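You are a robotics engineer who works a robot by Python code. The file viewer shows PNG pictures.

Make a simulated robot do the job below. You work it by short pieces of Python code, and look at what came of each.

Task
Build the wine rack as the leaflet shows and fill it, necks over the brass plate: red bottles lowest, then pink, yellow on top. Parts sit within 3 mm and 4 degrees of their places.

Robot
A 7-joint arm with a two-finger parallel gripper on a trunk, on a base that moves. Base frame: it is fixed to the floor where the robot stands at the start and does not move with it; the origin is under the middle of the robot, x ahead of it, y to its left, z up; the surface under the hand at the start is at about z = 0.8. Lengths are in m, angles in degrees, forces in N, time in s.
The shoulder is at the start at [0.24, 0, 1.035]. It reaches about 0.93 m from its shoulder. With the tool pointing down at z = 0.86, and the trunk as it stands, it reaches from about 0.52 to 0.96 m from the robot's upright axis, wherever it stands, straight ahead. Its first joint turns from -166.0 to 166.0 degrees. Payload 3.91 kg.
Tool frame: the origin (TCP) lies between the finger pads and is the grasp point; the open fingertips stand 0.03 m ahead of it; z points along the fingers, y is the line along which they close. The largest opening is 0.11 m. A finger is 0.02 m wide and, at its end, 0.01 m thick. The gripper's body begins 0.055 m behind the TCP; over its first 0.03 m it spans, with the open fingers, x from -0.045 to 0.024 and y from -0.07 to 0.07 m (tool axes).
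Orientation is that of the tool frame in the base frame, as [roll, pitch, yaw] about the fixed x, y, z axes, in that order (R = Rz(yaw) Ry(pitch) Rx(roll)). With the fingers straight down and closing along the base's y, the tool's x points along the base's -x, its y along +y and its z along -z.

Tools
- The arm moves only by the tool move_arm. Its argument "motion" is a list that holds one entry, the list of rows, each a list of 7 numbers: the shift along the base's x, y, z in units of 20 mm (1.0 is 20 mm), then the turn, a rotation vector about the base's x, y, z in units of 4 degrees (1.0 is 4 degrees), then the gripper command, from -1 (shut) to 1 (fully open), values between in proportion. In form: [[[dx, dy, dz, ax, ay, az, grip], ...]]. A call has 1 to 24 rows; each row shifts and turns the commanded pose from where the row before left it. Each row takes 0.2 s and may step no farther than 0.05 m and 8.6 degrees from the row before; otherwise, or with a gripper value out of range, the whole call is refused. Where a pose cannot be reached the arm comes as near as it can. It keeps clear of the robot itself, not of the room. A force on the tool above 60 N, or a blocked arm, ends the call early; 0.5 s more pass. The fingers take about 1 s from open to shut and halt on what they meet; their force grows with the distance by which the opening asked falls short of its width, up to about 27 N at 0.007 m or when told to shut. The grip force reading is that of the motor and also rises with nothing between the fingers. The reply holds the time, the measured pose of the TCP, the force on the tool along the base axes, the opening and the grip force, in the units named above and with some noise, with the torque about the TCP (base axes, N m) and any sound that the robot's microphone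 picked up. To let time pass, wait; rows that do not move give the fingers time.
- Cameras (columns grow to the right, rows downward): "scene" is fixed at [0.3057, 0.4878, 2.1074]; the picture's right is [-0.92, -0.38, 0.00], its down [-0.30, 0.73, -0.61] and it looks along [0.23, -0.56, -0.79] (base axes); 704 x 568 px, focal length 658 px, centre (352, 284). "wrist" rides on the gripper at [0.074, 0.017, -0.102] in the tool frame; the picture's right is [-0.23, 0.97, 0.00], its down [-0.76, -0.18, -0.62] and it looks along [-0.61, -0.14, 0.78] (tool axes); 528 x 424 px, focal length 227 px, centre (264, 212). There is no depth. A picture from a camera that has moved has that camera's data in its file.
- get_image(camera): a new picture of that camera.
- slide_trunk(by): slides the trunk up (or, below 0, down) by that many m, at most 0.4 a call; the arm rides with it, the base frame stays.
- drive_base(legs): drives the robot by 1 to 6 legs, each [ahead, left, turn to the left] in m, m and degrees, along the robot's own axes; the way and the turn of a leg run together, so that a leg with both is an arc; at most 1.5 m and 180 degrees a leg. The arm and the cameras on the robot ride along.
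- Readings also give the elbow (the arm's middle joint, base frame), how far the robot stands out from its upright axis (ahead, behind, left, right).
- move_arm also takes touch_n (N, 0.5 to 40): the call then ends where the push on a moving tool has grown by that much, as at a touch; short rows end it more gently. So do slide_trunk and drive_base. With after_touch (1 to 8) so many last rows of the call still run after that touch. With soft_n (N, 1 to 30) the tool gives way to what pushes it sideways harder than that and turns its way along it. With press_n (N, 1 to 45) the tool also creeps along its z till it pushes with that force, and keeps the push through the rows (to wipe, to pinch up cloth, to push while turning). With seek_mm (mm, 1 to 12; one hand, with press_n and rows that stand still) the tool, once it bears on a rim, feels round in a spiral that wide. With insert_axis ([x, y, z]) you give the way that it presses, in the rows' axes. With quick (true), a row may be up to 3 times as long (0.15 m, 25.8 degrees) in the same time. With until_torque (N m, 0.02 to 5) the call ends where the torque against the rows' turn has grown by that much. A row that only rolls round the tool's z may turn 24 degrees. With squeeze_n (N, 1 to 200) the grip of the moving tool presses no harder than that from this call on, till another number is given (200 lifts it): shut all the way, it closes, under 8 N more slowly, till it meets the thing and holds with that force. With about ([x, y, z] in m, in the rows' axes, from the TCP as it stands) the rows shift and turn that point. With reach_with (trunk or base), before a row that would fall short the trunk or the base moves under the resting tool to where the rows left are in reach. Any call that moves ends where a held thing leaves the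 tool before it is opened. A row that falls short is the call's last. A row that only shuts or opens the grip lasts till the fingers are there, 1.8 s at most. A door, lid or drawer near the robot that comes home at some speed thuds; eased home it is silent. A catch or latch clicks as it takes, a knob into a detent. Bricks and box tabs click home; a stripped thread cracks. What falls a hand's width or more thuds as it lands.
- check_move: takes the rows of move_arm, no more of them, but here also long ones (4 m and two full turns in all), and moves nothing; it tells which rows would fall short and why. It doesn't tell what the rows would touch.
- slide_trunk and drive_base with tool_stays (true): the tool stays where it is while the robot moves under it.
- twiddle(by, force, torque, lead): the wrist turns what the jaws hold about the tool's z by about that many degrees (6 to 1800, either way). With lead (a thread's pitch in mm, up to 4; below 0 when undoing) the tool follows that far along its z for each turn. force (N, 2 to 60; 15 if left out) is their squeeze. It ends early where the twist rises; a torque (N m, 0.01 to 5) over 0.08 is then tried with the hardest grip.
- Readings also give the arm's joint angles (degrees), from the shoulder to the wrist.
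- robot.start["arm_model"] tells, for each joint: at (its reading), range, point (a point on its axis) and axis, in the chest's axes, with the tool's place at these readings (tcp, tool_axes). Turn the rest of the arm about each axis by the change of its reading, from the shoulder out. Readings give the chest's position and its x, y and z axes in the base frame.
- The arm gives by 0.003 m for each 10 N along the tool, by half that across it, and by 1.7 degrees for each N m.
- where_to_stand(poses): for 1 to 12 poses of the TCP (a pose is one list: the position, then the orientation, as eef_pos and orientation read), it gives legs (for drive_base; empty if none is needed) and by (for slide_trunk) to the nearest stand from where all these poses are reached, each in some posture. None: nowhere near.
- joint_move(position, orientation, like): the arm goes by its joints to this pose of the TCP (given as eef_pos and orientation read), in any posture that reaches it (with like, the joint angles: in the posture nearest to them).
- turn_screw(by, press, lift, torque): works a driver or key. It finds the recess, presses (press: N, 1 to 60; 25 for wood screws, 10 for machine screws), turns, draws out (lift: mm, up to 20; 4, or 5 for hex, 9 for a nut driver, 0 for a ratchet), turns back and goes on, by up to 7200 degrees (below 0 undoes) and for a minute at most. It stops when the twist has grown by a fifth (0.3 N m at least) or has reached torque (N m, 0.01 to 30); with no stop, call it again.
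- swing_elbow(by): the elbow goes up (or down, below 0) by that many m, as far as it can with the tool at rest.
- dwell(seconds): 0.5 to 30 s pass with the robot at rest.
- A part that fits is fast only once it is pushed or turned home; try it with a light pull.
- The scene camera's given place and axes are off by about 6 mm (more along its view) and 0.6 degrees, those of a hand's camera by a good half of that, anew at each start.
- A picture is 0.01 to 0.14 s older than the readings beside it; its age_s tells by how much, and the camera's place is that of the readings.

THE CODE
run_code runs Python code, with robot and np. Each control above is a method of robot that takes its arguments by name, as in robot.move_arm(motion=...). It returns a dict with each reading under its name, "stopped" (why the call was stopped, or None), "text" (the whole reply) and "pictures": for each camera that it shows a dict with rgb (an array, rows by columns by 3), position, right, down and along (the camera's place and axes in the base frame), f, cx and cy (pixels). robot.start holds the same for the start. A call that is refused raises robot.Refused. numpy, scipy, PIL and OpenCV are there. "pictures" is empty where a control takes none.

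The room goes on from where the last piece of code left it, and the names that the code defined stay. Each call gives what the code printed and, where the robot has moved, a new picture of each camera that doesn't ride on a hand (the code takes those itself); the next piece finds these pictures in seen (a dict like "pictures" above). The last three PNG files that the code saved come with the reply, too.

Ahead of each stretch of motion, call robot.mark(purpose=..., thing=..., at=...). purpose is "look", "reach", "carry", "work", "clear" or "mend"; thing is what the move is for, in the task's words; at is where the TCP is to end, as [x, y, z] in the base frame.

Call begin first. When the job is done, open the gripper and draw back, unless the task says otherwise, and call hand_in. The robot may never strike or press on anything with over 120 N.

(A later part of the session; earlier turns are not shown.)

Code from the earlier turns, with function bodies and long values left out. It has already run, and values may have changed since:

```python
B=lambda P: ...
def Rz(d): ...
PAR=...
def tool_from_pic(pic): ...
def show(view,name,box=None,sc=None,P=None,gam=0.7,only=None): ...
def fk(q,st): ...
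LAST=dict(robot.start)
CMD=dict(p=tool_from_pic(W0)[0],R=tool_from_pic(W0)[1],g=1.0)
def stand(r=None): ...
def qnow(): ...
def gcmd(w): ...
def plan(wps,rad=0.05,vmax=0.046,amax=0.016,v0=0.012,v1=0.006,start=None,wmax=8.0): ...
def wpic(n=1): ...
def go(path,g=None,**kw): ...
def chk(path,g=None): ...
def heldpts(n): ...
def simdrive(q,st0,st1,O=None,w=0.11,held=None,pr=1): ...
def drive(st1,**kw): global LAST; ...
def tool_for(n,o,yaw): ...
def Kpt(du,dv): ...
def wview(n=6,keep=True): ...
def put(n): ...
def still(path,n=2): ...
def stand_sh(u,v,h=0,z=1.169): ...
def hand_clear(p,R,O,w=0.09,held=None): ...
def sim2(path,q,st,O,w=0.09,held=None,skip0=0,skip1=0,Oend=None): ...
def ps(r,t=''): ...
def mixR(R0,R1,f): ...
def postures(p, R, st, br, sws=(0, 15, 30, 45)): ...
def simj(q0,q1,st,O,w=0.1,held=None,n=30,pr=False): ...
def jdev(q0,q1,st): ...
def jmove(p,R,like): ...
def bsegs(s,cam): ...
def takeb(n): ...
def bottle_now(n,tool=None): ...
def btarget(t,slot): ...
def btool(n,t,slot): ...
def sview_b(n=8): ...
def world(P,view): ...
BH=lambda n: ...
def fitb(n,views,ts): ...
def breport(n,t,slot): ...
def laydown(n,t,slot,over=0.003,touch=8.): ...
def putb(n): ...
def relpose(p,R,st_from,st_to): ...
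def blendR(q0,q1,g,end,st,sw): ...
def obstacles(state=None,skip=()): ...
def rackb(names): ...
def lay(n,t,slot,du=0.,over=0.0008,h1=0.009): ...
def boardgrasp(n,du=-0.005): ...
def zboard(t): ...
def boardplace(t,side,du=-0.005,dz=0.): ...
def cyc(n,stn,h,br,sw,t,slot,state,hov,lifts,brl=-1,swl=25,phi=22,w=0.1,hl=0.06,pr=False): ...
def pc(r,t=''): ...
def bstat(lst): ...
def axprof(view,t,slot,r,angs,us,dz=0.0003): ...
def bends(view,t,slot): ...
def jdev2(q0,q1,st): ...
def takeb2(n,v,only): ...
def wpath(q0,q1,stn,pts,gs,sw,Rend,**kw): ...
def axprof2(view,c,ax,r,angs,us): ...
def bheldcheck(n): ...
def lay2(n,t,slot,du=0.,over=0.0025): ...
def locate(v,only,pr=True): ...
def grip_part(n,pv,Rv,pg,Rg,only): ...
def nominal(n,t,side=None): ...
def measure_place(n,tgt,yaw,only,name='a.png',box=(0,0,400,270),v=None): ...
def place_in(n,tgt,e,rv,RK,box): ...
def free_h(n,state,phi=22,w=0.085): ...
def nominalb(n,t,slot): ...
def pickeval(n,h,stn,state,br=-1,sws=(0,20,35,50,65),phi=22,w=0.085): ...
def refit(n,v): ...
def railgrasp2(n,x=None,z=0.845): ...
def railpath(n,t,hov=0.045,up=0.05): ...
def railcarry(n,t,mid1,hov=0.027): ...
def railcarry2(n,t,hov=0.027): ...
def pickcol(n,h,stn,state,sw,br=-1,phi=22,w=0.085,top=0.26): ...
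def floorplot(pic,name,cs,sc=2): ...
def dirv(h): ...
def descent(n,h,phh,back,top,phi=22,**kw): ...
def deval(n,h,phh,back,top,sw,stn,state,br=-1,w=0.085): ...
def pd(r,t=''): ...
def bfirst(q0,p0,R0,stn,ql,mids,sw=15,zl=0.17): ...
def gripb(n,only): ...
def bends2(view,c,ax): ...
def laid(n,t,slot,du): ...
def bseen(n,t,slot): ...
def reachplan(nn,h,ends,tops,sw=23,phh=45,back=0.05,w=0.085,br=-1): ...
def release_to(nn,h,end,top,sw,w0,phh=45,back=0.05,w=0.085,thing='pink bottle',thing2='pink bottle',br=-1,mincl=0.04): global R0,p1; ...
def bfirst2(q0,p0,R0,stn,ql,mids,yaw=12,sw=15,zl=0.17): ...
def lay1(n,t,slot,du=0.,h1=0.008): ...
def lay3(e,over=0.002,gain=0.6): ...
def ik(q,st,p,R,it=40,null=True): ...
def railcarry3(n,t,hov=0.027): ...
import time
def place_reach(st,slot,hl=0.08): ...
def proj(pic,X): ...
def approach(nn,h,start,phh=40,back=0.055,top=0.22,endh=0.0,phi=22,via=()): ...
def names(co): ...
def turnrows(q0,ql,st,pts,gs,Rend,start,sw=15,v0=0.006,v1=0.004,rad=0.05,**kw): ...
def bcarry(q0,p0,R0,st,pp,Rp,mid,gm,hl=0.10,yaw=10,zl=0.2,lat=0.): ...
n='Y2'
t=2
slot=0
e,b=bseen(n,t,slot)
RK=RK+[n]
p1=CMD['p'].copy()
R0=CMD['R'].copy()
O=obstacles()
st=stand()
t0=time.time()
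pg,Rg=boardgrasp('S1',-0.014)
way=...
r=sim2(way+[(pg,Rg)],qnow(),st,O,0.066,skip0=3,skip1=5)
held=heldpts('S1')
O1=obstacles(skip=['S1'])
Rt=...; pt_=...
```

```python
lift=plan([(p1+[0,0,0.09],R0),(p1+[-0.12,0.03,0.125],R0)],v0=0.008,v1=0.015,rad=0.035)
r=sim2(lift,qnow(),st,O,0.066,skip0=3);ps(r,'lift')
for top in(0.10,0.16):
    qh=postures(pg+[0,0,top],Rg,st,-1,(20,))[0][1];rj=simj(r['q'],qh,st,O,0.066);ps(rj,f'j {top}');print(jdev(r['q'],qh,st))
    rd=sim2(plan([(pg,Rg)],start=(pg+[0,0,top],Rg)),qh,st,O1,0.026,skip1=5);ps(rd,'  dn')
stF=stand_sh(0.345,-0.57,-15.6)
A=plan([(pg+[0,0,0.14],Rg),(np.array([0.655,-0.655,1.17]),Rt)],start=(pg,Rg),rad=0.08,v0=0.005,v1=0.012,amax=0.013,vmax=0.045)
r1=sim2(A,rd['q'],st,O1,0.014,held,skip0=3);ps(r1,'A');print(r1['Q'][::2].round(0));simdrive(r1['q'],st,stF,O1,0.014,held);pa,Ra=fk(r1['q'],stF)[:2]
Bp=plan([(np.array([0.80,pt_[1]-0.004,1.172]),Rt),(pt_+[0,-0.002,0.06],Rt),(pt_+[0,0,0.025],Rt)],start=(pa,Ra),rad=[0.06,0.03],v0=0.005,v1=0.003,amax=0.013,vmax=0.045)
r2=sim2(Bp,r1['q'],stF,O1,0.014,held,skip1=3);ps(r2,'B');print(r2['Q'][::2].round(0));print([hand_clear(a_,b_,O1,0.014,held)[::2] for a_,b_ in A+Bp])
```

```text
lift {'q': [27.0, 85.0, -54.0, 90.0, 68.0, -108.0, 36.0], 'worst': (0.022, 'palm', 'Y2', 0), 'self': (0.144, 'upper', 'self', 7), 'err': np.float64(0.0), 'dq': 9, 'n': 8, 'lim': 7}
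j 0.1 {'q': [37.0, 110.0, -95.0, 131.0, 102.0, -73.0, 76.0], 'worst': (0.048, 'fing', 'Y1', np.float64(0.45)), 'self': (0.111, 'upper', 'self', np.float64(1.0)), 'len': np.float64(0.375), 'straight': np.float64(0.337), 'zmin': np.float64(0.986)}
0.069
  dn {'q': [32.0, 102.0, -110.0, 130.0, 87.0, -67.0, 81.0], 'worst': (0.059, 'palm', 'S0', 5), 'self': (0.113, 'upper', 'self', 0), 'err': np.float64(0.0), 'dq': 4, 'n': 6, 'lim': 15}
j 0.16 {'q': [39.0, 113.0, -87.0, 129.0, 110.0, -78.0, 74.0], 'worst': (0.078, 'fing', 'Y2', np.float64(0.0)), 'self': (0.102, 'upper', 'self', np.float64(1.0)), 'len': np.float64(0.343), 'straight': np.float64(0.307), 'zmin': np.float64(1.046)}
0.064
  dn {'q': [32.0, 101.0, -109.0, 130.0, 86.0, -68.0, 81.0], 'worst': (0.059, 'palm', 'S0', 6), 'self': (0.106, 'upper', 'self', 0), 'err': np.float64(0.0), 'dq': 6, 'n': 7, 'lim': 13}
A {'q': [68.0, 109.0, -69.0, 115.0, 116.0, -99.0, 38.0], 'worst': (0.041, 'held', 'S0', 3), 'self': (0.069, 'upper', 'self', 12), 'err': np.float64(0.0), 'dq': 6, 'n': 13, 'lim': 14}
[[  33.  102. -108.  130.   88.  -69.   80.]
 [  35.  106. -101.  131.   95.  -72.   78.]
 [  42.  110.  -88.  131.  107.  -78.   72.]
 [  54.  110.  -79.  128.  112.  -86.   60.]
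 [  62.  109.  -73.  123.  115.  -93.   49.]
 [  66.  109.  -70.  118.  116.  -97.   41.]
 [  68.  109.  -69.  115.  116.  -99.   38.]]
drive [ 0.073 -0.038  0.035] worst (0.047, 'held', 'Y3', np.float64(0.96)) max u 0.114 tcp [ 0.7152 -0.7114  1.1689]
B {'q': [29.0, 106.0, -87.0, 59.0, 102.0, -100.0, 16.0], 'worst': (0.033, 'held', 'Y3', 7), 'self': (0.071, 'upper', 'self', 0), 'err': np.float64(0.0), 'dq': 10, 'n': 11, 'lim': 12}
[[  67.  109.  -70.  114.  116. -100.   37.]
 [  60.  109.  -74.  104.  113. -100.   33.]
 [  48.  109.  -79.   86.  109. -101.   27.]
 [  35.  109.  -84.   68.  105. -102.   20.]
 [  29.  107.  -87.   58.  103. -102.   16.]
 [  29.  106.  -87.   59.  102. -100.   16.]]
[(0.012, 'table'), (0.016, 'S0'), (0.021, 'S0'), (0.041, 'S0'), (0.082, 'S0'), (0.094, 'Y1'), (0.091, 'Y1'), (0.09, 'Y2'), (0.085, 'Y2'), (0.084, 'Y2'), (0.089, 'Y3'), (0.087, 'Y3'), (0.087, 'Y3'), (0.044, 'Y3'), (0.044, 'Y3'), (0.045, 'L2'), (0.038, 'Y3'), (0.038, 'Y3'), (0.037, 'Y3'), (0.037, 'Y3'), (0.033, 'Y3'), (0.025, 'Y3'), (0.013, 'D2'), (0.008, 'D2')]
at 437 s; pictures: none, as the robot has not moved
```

```python
n='S1'
lift=plan([(p1+[0,0,0.09],R0),(p1+[-0.10,0.025,0.12],R0)],v0=0.008,v1=0.015,rad=0.035)
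robot.mark(purpose='clear',thing='yellow bottle',at=B(p1+[0,0,0.07]).tolist())
r=go([(p1,R0)],gcmd(0.066));assert LAST['gripper_width']>0.063
robot.mark(purpose='reach',thing='side board',at=B(pg).tolist())
r=go(lift,[gcmd(0.066)]*5+[gcmd(0.026)]*(len(lift)-5));assert r['stopped'] is None
v=wview(8);locate(v,RK);show(v,'b.png',gam=0.7);vtop=v
qh=postures(pg+[0,0,0.16],Rg,stand(),-1,(20,))[0][1];rj=simj(qnow(),qh,stand(),O,0.066);ps(rj,'j');assert rj['worst'][0]>0.05
r=jmove(pg+[0,0,0.16],Rg,qh)
r=go(still(plan([(pg+[0,0,0.04],Rg)],v0=0.012,v1=0.005),2),gcmd(0.026))
v=wview(8);pv,Rv=locate(v,['S0','S1','MS']);show(v,'a.png',gam=0.7);print((CMD['p']-pv)*1e3)
s=sview_b(12)
for nn,sl in(('Y1',1),('Y2',0),('Y3',-1)): print(nn,(bends2(s,btarget(2,sl)+[0,0,0.0003],Rz(PAR['K_a'])@[1,0,0])-0.9).round(1))
```

```text
t 438.6 stop None p [ 1.0042 -0.5913  1.0579] err mm [-0.8  0.7  8.4] deg [ 0.    0.1  -0.05] F [0.2 0.2 0.9] M [-0.    0.01 -0.02] w 0.0664 gf 0.1 
   q [18.3, 81.5, -61.0, 61.9, 59.8, -90.2, 20.5] elbow [ 0.599 -0.688  1.134] stand [  0.0534  -0.4484 -15.6267   1.17  ] {'mean force': [0.18, -0.67, -0.79], "joints allow a turn about the tool's z of": [160.0, -190.0]}
t 441.1 stop None p [ 0.9061 -0.5663  1.1725] err mm [1.1 0.7 3. ] deg [-0.15 -0.07 -0.09] F [-0.5  0.8 -0.1] M [ 0.01 -0.02  0.01] w 0.0264 gf 0.0 
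   q [27.8, 89.2, -59.2, 84.3, 71.5, -102.7, 34.5] elbow [ 0.567 -0.738  1.183] stand [  0.0535  -0.4484 -15.6267   1.17  ] {"joints allow a turn about the tool's z of": [140.0, -200.0]}
view off [0.09, -0.1, -0.53, -0.07, -0.03, 0.16]
j {'q': [39.0, 113.0, -87.0, 129.0, 110.0, -78.0, 74.0], 'worst': (0.069, 'fing', 'Y2', np.float64(0.0)), 'self': (0.102, 'upper', 'self', np.float64(1.0)), 'len': np.float64(0.359), 'straight': np.float64(0.327), 'zmin': np.float64(1.046)}
t 443.7 stop None p [ 0.6381 -0.4327  1.0508] err mm [ 0.  -0.   4.8] deg [-0.18  0.05 -0.12] F [-0.3  0.1  0.6] M [ 0.01  0.01 -0.04] w 0.0264 gf 0.1 
   q [38.9, 110.4, -84.3, 129.1, 109.3, -81.6, 74.5] elbow [ 0.509 -0.768  1.298] stand [  0.0529  -0.4488 -15.6267   1.1697] {}
t 446.0 stop None p [ 0.6364 -0.4301  0.932 ] err mm [-1.6  2.5  6. ] deg [-0.24  0.   -0.04] F [ 0.2  0.4 -1.1] M [-0.01  0.02  0.01] w 0.0264 gf 0.1 
   q [35.2, 99.5, -100.2, 130.8, 90.6, -76.3, 79.4] elbow [ 0.536 -0.768  1.222] stand [  0.053   -0.4488 -15.6267   1.1701] {'mean force': [0.06, 0.06, -0.23], "joints allow a turn about the tool's z of": [90.0, -250.0]}
view off [0.24, -0.69, -0.28, -0.02, -0.07, 0.04]
[ 1.246  -1.8657 -5.7795]
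Y1 [-115.5  115.5    0. ]
Y2 [-117.9  116.3   -0.8]
Y3 [-116.7  117.7    0.5]
at 446 s; pictures: scene, b.png, a.png
```

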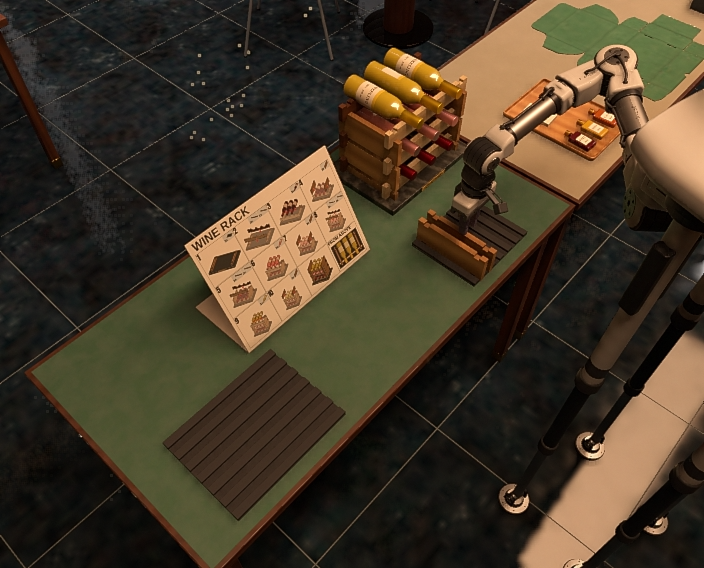

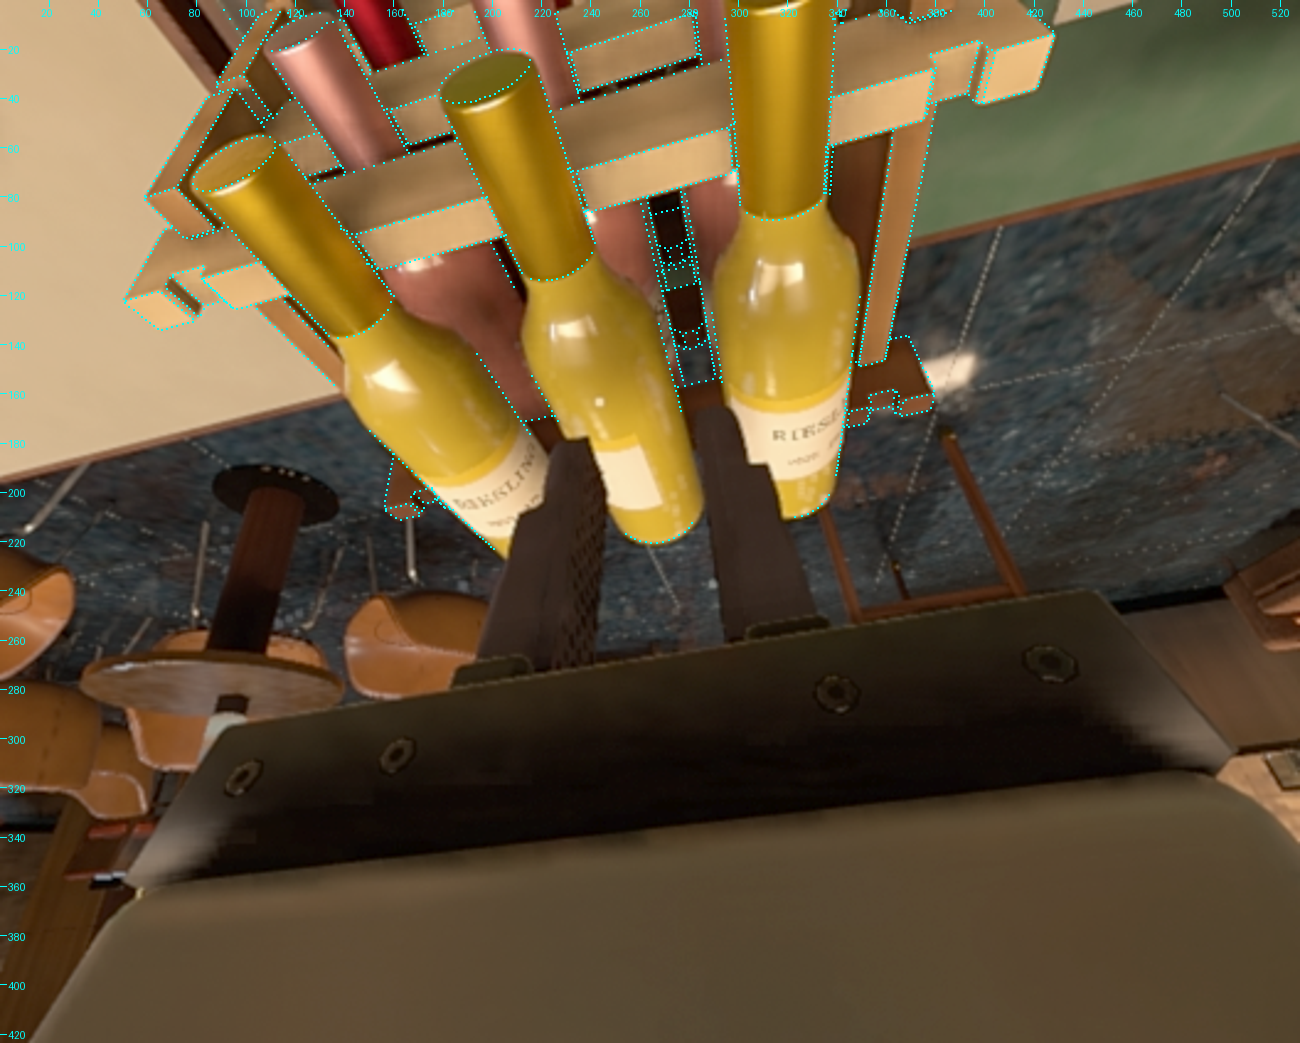

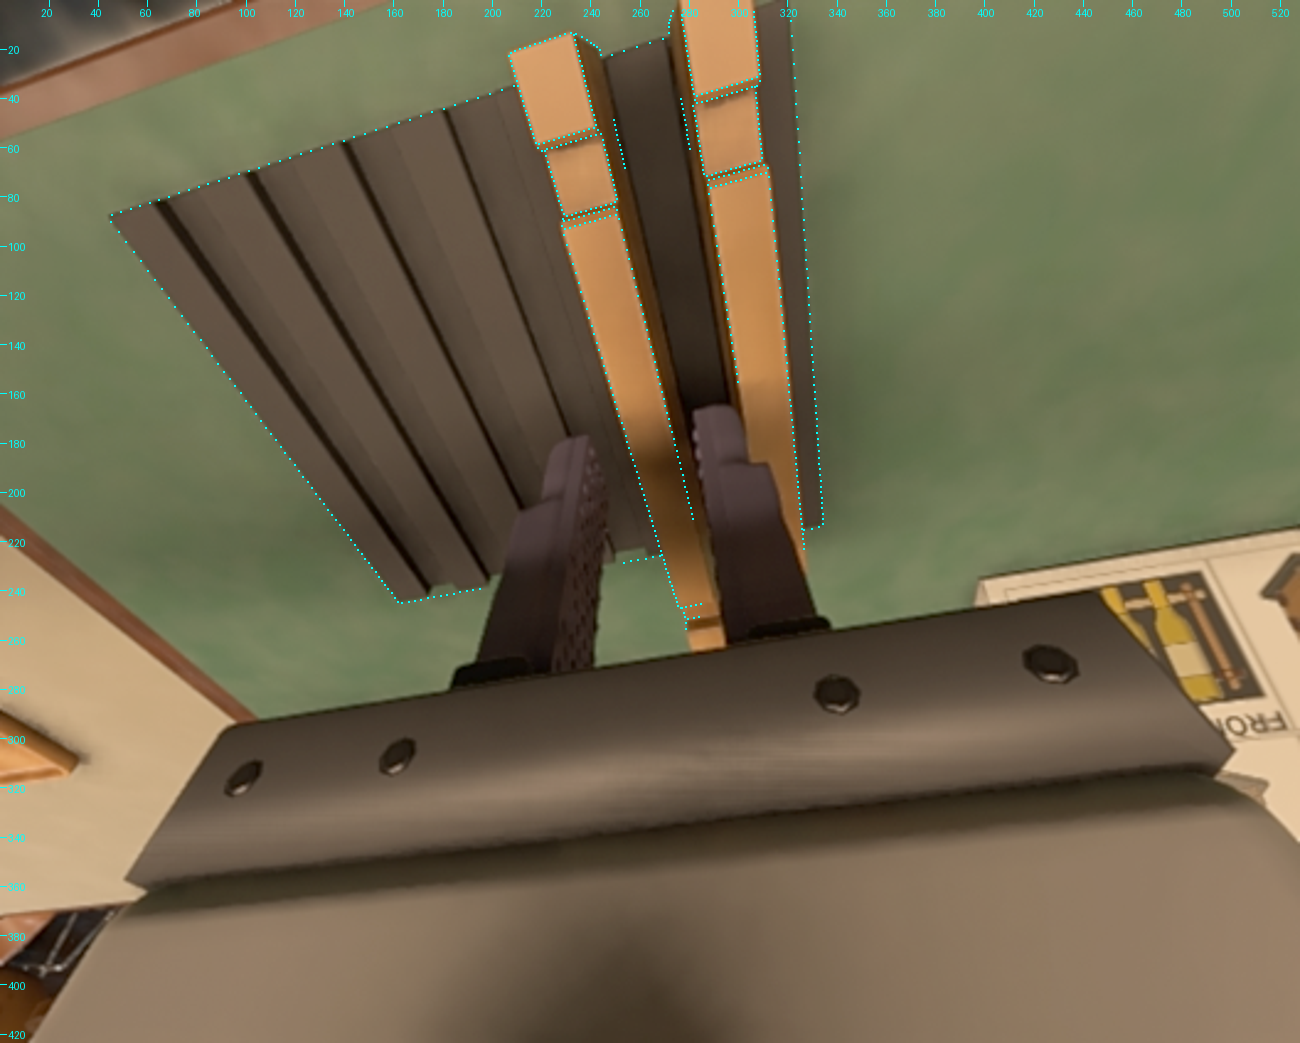

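```python
pv2=pv+0.4*(CMD['p']-tool_from_pic(wpic())[0])*[1,1,0]
v=grip_part(n,pv2,Rv,pg,Rg,['S0','MS']);show(v,'a.png',(100,0,460,290),gam=0.7)
side=-1;t=2
tgt=Kpt(0,side*0.135)+[0,0,zboard(t)];pt_,Rt=tool_for(n,tgt,PAR['K_a']);O=obstacles();held=heldpts(n)
p0=CMD['p'].copy();R0=CMD['R'].copy()
A=plan([(p0+[0,0,0.14],R0),(np.array([0.655,-0.66,1.17]),Rt)],rad=0.08,v0=0.005,v1=0.012,amax=0.013,vmax=0.045)
r1=sim2(A,qnow(),stand(),O,0.014,held,skip0=3);ps(r1,'A');simdrive(r1['q'],stand(),stF,O,0.014,held);chk(A)
```

```text
t 447.1 stop None p [ 0.637  -0.4327  0.884 ] err mm [-1.6  0.8  3.8] deg [-0.08  0.25 -0.07] F [-0.4 -0.1  0.2] M [-0.03 -0.02  0.01] w 0.0264 gf 0.1 
   q [34.2, 96.0, -106.7, 129.4, 84.3, -73.2, 79.8] elbow [ 0.54  -0.764  1.198] stand [  0.0531  -0.4478 -15.6267   1.1692] {"joints allow a turn about the tool's z of": [90.0, -250.0]}
off grasp [-1. -0. -2.]
t 447.9 stop None p [ 0.637  -0.4327  0.8842] err mm [-1.6  0.9  4. ] deg [-0.09  0.23 -0.09] F [ 0.7 -1.  -1.3] M [-0.03  0.12  0.02] w 0.0139 gf 27.2 
   q [34.2, 96.0, -106.7, 129.3, 84.3, -73.2, 79.8] elbow [ 0.54  -0.764  1.198] stand [  0.053   -0.4477 -15.6267   1.1692] {'mean force': [0.06, -0.32, 0.1], "joints allow a turn about the tool's z of": [90.0, -250.0]}
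in hand [-0.0154 -0.0002  0.0781]
   hand [-0.0149, -0.0001, 0.0796, -0.0269] view [-0.1, -0.1, 1.3]
A {'q': [68.0, 108.0, -69.0, 114.0, 116.0, -101.0, 37.0], 'worst': (0.039, 'held', 'S0', 3), 'self': (0.07, 'upper', 'self', 12), 'err': np.float64(0.0), 'dq': 6, 'n': 13, 'lim': 14}
drive [ 0.074 -0.039  0.027] worst (0.05, 'held', 'Y3', np.float64(0.83)) max u 0.114 tcp [ 0.7159 -0.7174  1.1698]
check: every row is in reach
at 448 s; pictures: scene, a.png
```

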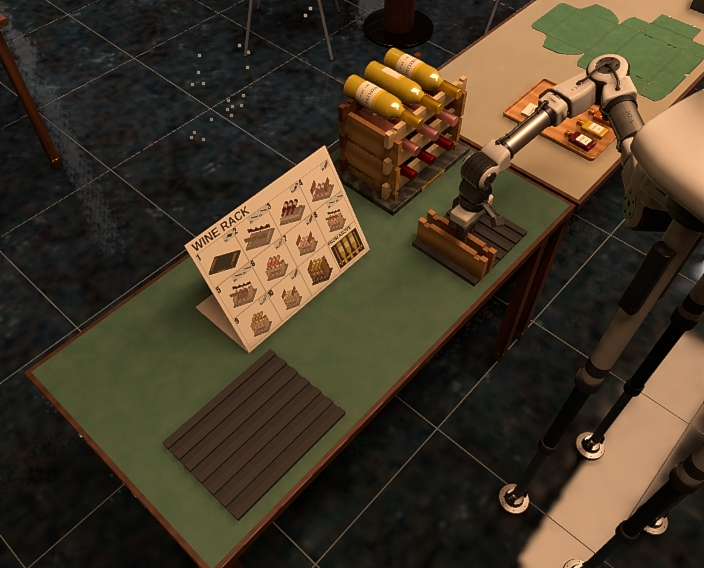

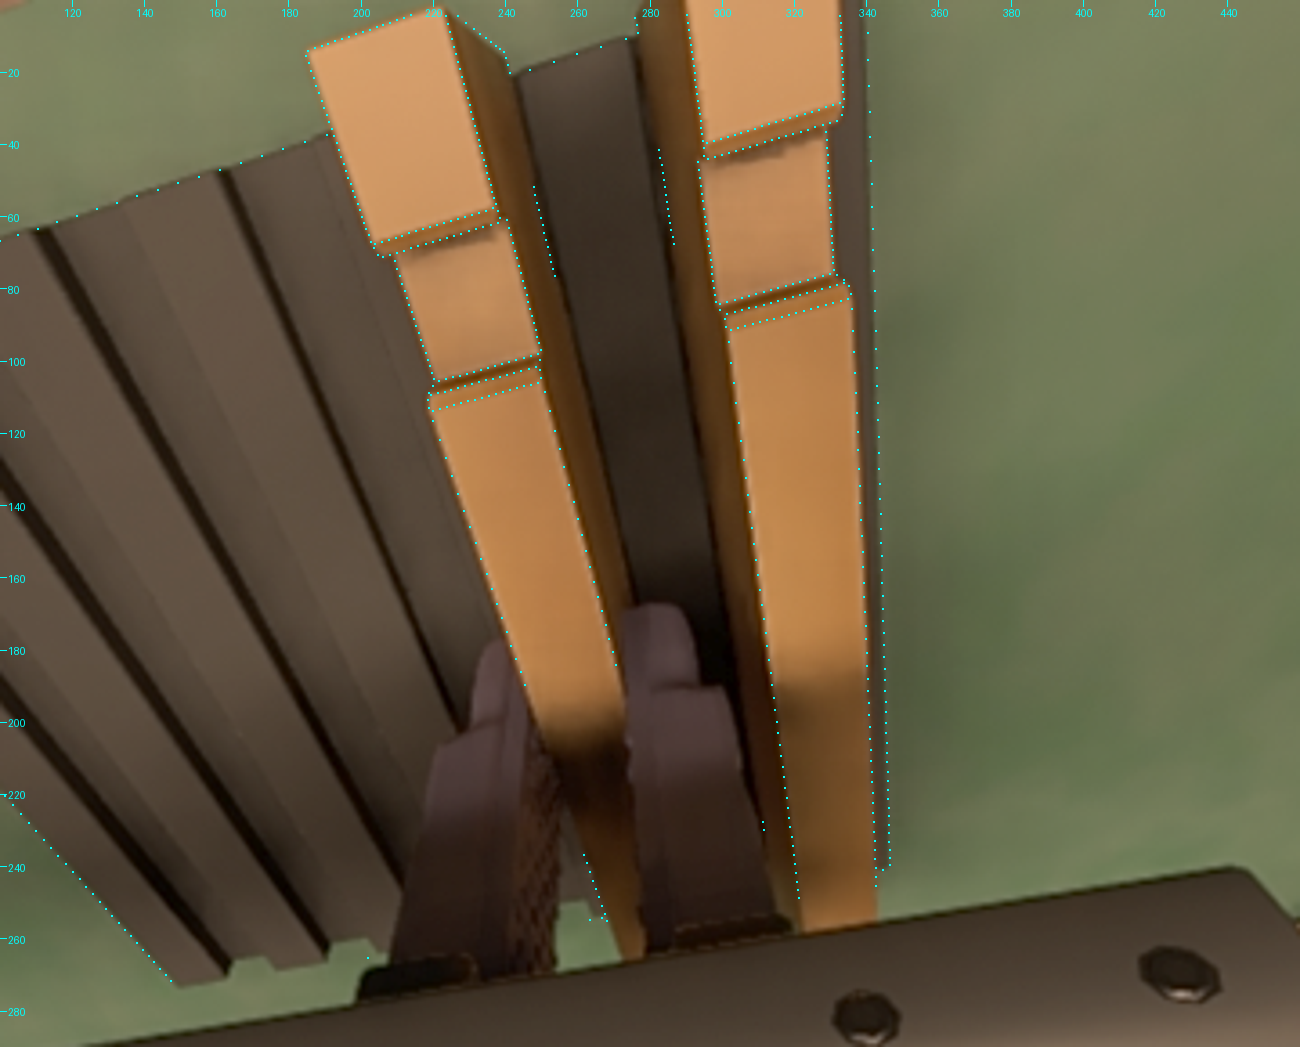

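```python
robot.mark(purpose='carry',thing='side board',at=B(pt_).tolist())
r=go(A);assert r['stopped'] is None and 0.012<LAST['gripper_width']<0.015
w_=simdrive(qnow(),stand(),stF,O,0.014,held);assert w_[0]>0.04
r=drive(stF);assert r['stopped'] is None
Bp=still(plan([(np.array([0.80,pt_[1]-0.004,1.172]),Rt),(pt_+[0,-0.002,0.06],Rt),(pt_+[0,0,0.026],Rt)],rad=[0.06,0.03],v0=0.005,v1=0.003,amax=0.013,vmax=0.045),2)
r2=sim2(Bp,qnow(),stand(),O,0.014,held,skip1=5);ps(r2,'B');tt=chk(Bp)
assert r2['worst'][0]>0.025 and 'every row' in tt
r=go(Bp);assert r['stopped'] is None
box=(100,0,500,290)
v,e,rv=measure_place(n,tgt,PAR['K_a'],RK,box=box)
```

```text
t 450.9 stop None p [ 0.6545 -0.6592  1.1754] err mm [-0.5  0.8  5.4] deg [-0.06  0.04  0.02] F [-0.1  0.3 -1.1] M [-0.03  0.01 -0.01] w 0.0139 gf 27.2 
   q [67.5, 107.1, -67.4, 114.3, 115.4, -102.3, 37.7] elbow [ 0.359 -0.847  1.288] stand [  0.0531  -0.4478 -15.6267   1.1692] {"joints allow a turn about the tool's z of": [60.0, -210.0]}
drive [ 0.074 -0.039  0.027] worst (0.053, 'held', 'Y3', np.float64(0.92)) max u 0.114 tcp [ 0.7144 -0.717   1.1746]
t 452.3 stop None p [ 0.7151 -0.7199  1.1734] err mm [0. 0. 0.] deg [0. 0. 0.] F [ 0.5  0.1 -0.9] M [-0.01  0.03 -0.04] w 0.0139 gf 27.0 
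   q [67.5, 107.1, -67.5, 114.3, 115.4, -102.2, 37.7] elbow [ 0.416 -0.907  1.289] stand [  0.1162  -0.5073 -15.63     1.17  ] {}
B {'q': [30.0, 105.0, -86.0, 61.0, 101.0, -101.0, 17.0], 'worst': (0.034, 'held', 'Y3', 7), 'self': (0.073, 'upper', 'self', 0), 'err': np.float64(0.0), 'dq': 9, 'n': 13, 'lim': 12}
check: every row is in reach
t 455.4 stop None p [ 0.9622 -0.7243  1.138 ] err mm [-0.6  1.9  3.3] deg [-0.02  0.01 -0.08] F [-0.2 -0.4 -1. ] M [-0.01  0.01  0.  ] w 0.0139 gf 27.3 
   q [29.5, 105.0, -85.1, 60.1, 100.7, -101.5, 17.0] elbow [ 0.614 -0.792  1.265] stand [  0.1161  -0.5072 -15.6267   1.1696] {'mean force': [-0.26, 0.13, -1.65], "joints allow a turn about the tool's z of": [160.0, -190.0]}
S1 off mm [-0.6  1.7 29.1] deg [-0.02  0.01 -0.07]
   hand [-0.015, -0.0002, 0.0798, -0.0387] seen off mm [-1.2  0.8 28.8] deg [-0.06  0.01 -0.02]
at 455 s; pictures: scene, a.png
```

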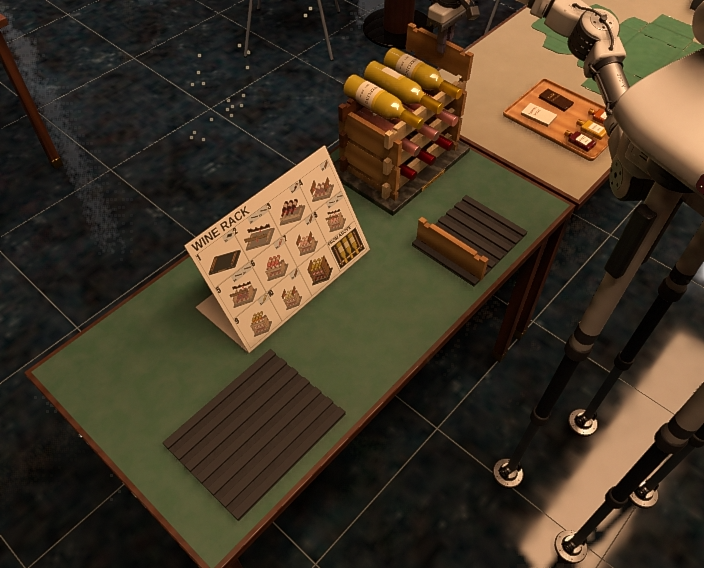

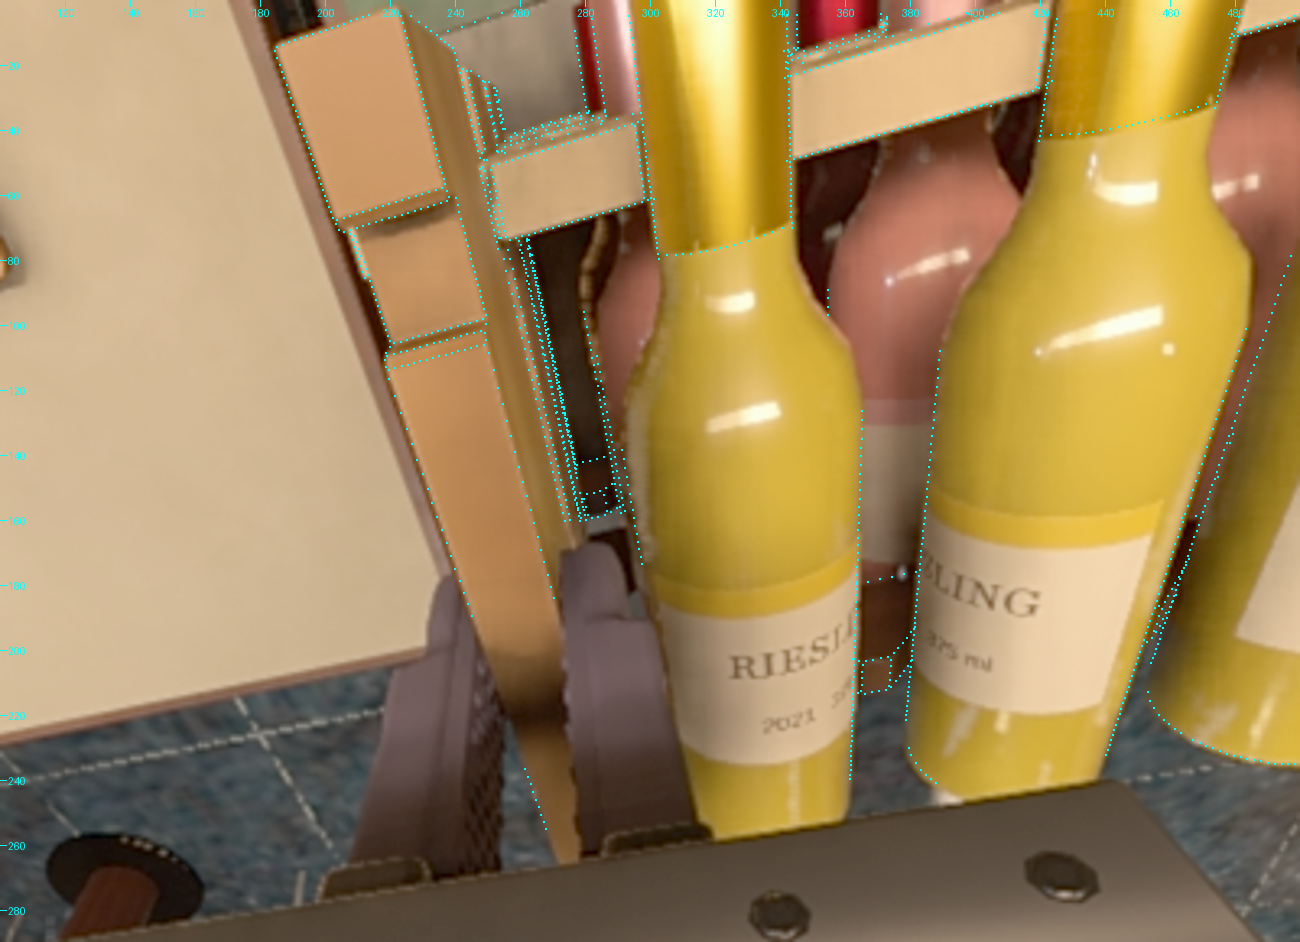

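```python
e[:2]*=0.7
v,e,rv=place_in(n,tgt,e,rv*0.7,RK,box)
```

```text
t 456.1 stop None p [ 0.9637 -0.7251  1.1292] err mm [0.1 1.8 3.8] deg [-0.13  0.07 -0.07] F [-0.7  0.1 -1.6] M [0.02 0.03 0.03] w 0.0139 gf 26.9 
   q [29.5, 104.2, -85.3, 60.4, 100.2, -101.0, 17.1] elbow [ 0.616 -0.792  1.261] stand [  0.1162  -0.5072 -15.6267   1.1696] {"joints allow a turn about the tool's z of": [160.0, -190.0]}
S1 off mm [ 0.9  0.8 20.2] deg [-0.1   0.06 -0.02]
   hand [-0.015, -0.0002, 0.0799, -0.0423] seen off mm [ 0.4  1.1 20.6] deg [-0.09  0.05  0.02]
t 458.7 stop stopped in row 10: the force on the tool changed by as much as was asked; the commanded pose now lies on the row's line, as far along as the tool got p [ 0.9617 -0.7256  1.1101] err mm [-1.4  2.4 10.7] deg [-0.3  -0.02 -0.11] F [ 1.6 -0.4 -1.9] M [ 0.02 -0.   -0.02] w 0.0139 gf 27.5 
   q [30.5, 102.9, -86.1, 62.3, 99.7, -99.2, 17.8] elbow [ 0.612 -0.8    1.254] stand [  0.1159  -0.5071 -15.63     1.1701] {"joints allow a turn about the tool's z of": [160.0, -190.0], 'stopped in row 10': "the force on the tool changed by as much as was asked; the commanded pose now lies on the row's line, as far along as the tool got"}
S1 off mm [-0.9  0.3  1.2] deg [-0.17 -0.08 -0.07]
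   hand [-0.015, -0.0002, 0.0798, -0.0374] seen off mm [-0.1 -0.1  1.5] deg [-0.17 -0.08  0.  ]
at 459 s; pictures: scene, a.png, b.png
```

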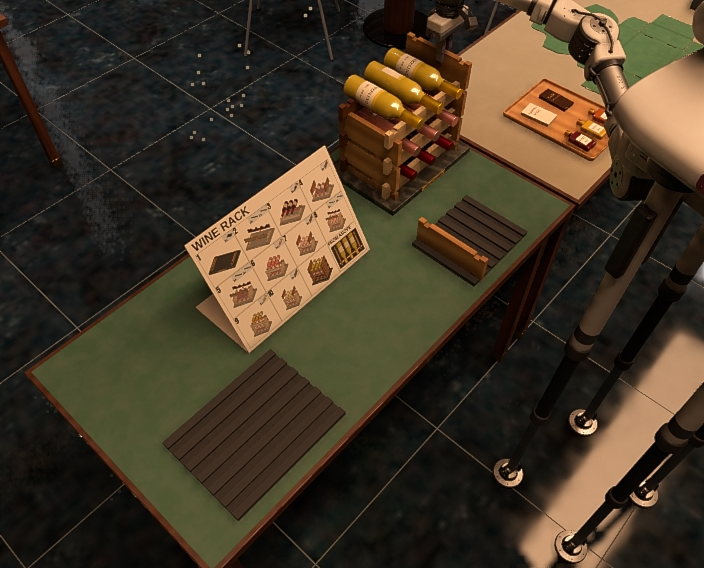

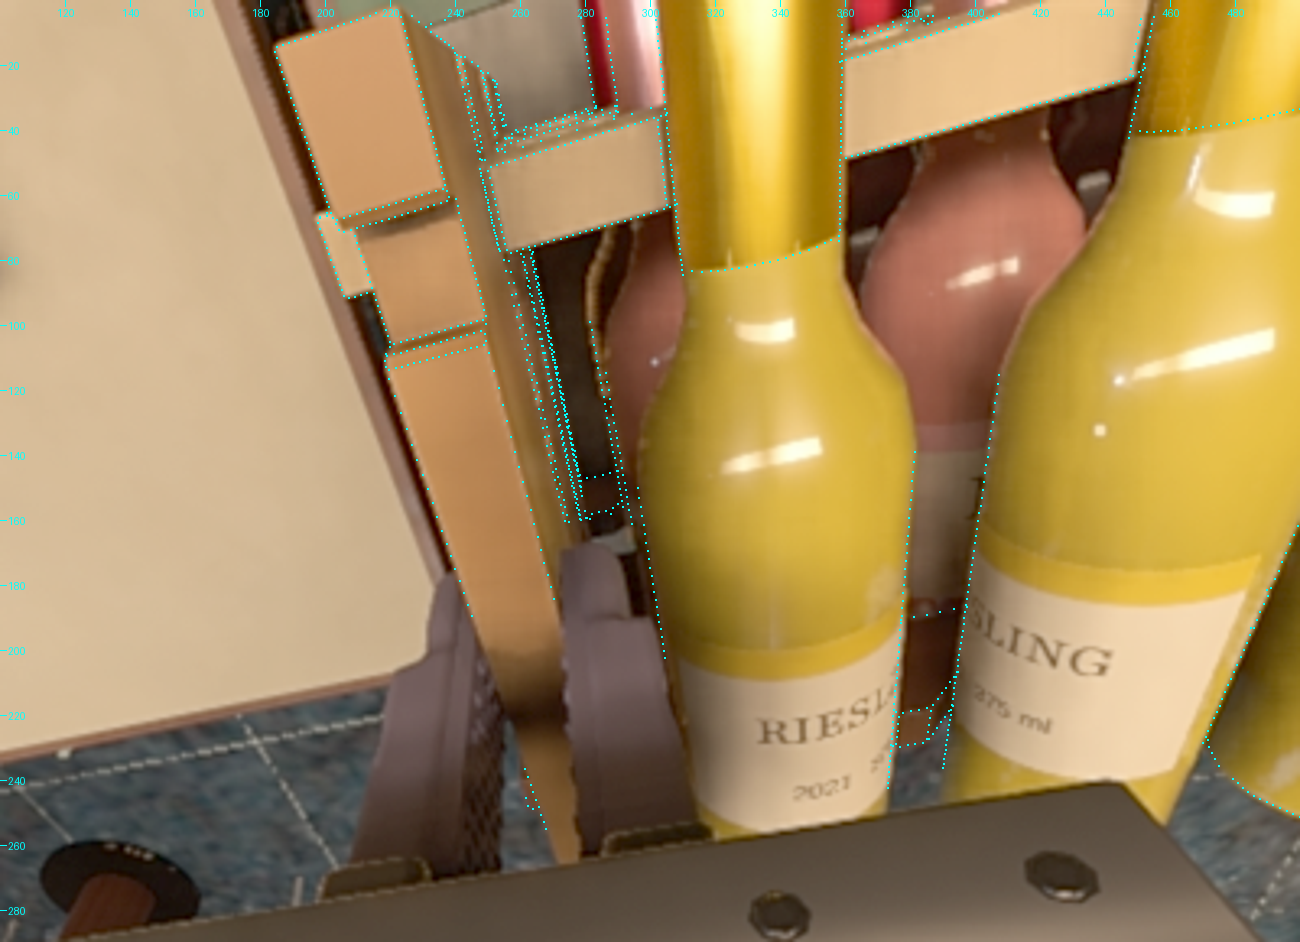

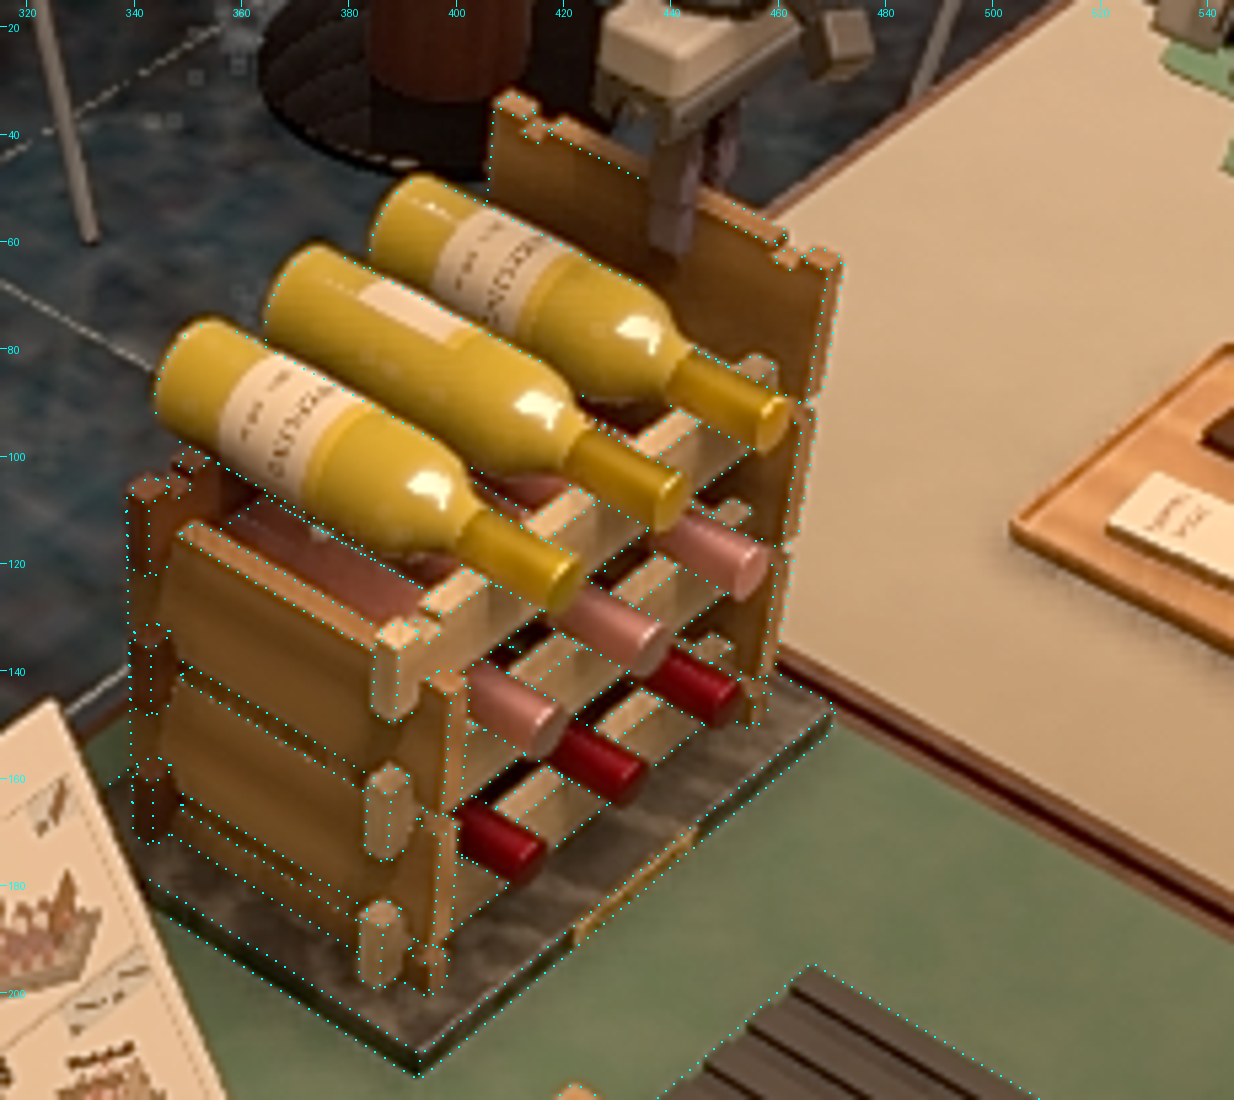

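```python
put(n);nominal(n,t,side);RK=RK+[n]
p1=CMD['p'].copy()-[0,0,0.0015];R0=CMD['R'].copy();O=obstacles()
n='S0';pg,Rg=boardgrasp(n,-0.014)
way=plan([(p1+[0,0,0.07],R0),(np.array([0.80,-0.56,1.165]),Rg),(pg+[0,0,0.15],Rg),(pg+[0,0,0.038],Rg)],start=(p1,R0),rad=[0.03,0.08,0.05],v0=0.008,v1=0.005)
way=still(way,2)
r=sim2(way,qnow(),stand(),O,0.026,skip0=2);ps(r,len(way));cl=[hand_clear(a_,b_,O,0.026)[::2] for a_,b_ in way];print(cl);tt=chk(way)
assert min(c[0] for c in cl[2:-5])>0.025 and 'every row' in tt
robot.mark(purpose='clear',thing='side board',at=B(p1+[0,0,0.06]).tolist())
r=go([(p1,R0),(p1,R0)],[-1,gcmd(0.026)]);assert LAST['gripper_width']>0.023
robot.mark(purpose='reach',thing='side board',at=B(pg).tolist())
r=go(way)
v=wview(8);pv,Rv=locate(v,['S0','MS']);show(v,'a.png',gam=0.7);print((CMD['p']-pv)*1e3)
s=sview_b(12);show(s,'b.png',(315,15,545,220),gam=0.7)
```

```text
20 {'q': [18.0, 102.0, -103.0, 135.0, 90.0, -72.0, 100.0], 'worst': (0.018, 'fing', 'S0', 17), 'self': (0.106, 'upper', 'self', 6), 'err': np.float64(0.0), 'dq': 12, 'n': 20, 'lim': 11}
[(0.004, 'S1'), (0.017, 'S1'), (0.046, 'S1'), (0.048, 'S1'), (0.065, 'S1'), (0.079, 'Y2'), (0.078, 'Y2'), (0.085, 'Y2'), (0.097, 'Y1'), (0.116, 'Y1'), (0.134, 'Y1'), (0.147, 'Y1'), (0.139, 'S0'), (0.102, 'S0'), (0.067, 'S0'), (0.042, 'S0'), (0.026, 'S0'), (0.018, 'S0'), (0.018, 'S0'), (0.018, 'S0')]
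check: every row is in reach
t 459.6 stop None p [ 0.9624 -0.7272  1.1104] err mm [-0.7  0.7  2.9] deg [-0.21 -0.01 -0.15] F [0.4 0.7 0.1] M [ 0.    0.   -0.01] w 0.0257 gf 0.2 
   q [30.5, 102.8, -86.1, 62.3, 99.6, -99.2, 17.8] elbow [ 0.612 -0.8    1.254] stand [  0.1159  -0.5071 -15.6267   1.1702] {"joints allow a turn about the tool's z of": [160.0, -190.0]}
t 463.9 stop None p [ 0.6369 -0.3956  0.9271] err mm [-1.2  1.3  3.1] deg [-0.01  0.    0.01] F [ 0.4  0.3 -0.7] M [-0.01  0.02  0.01] w 0.0257 gf 0.0 
   q [19.2, 98.3, -100.4, 134.8, 88.6, -76.7, 99.7] elbow [ 0.66  -0.746  1.216] stand [  0.1159  -0.5071 -15.6267   1.1702] {'mean force': [0.1, -0.07, -0.34], "joints allow a turn about the tool's z of": [70.0, -270.0]}
view off [-0.61, -0.04, 0.14, -0.02, -0.08, 0.06]
[ 1.6778 -1.24   -3.3433]
at 464 s; pictures: scene, a.png, b.png
```

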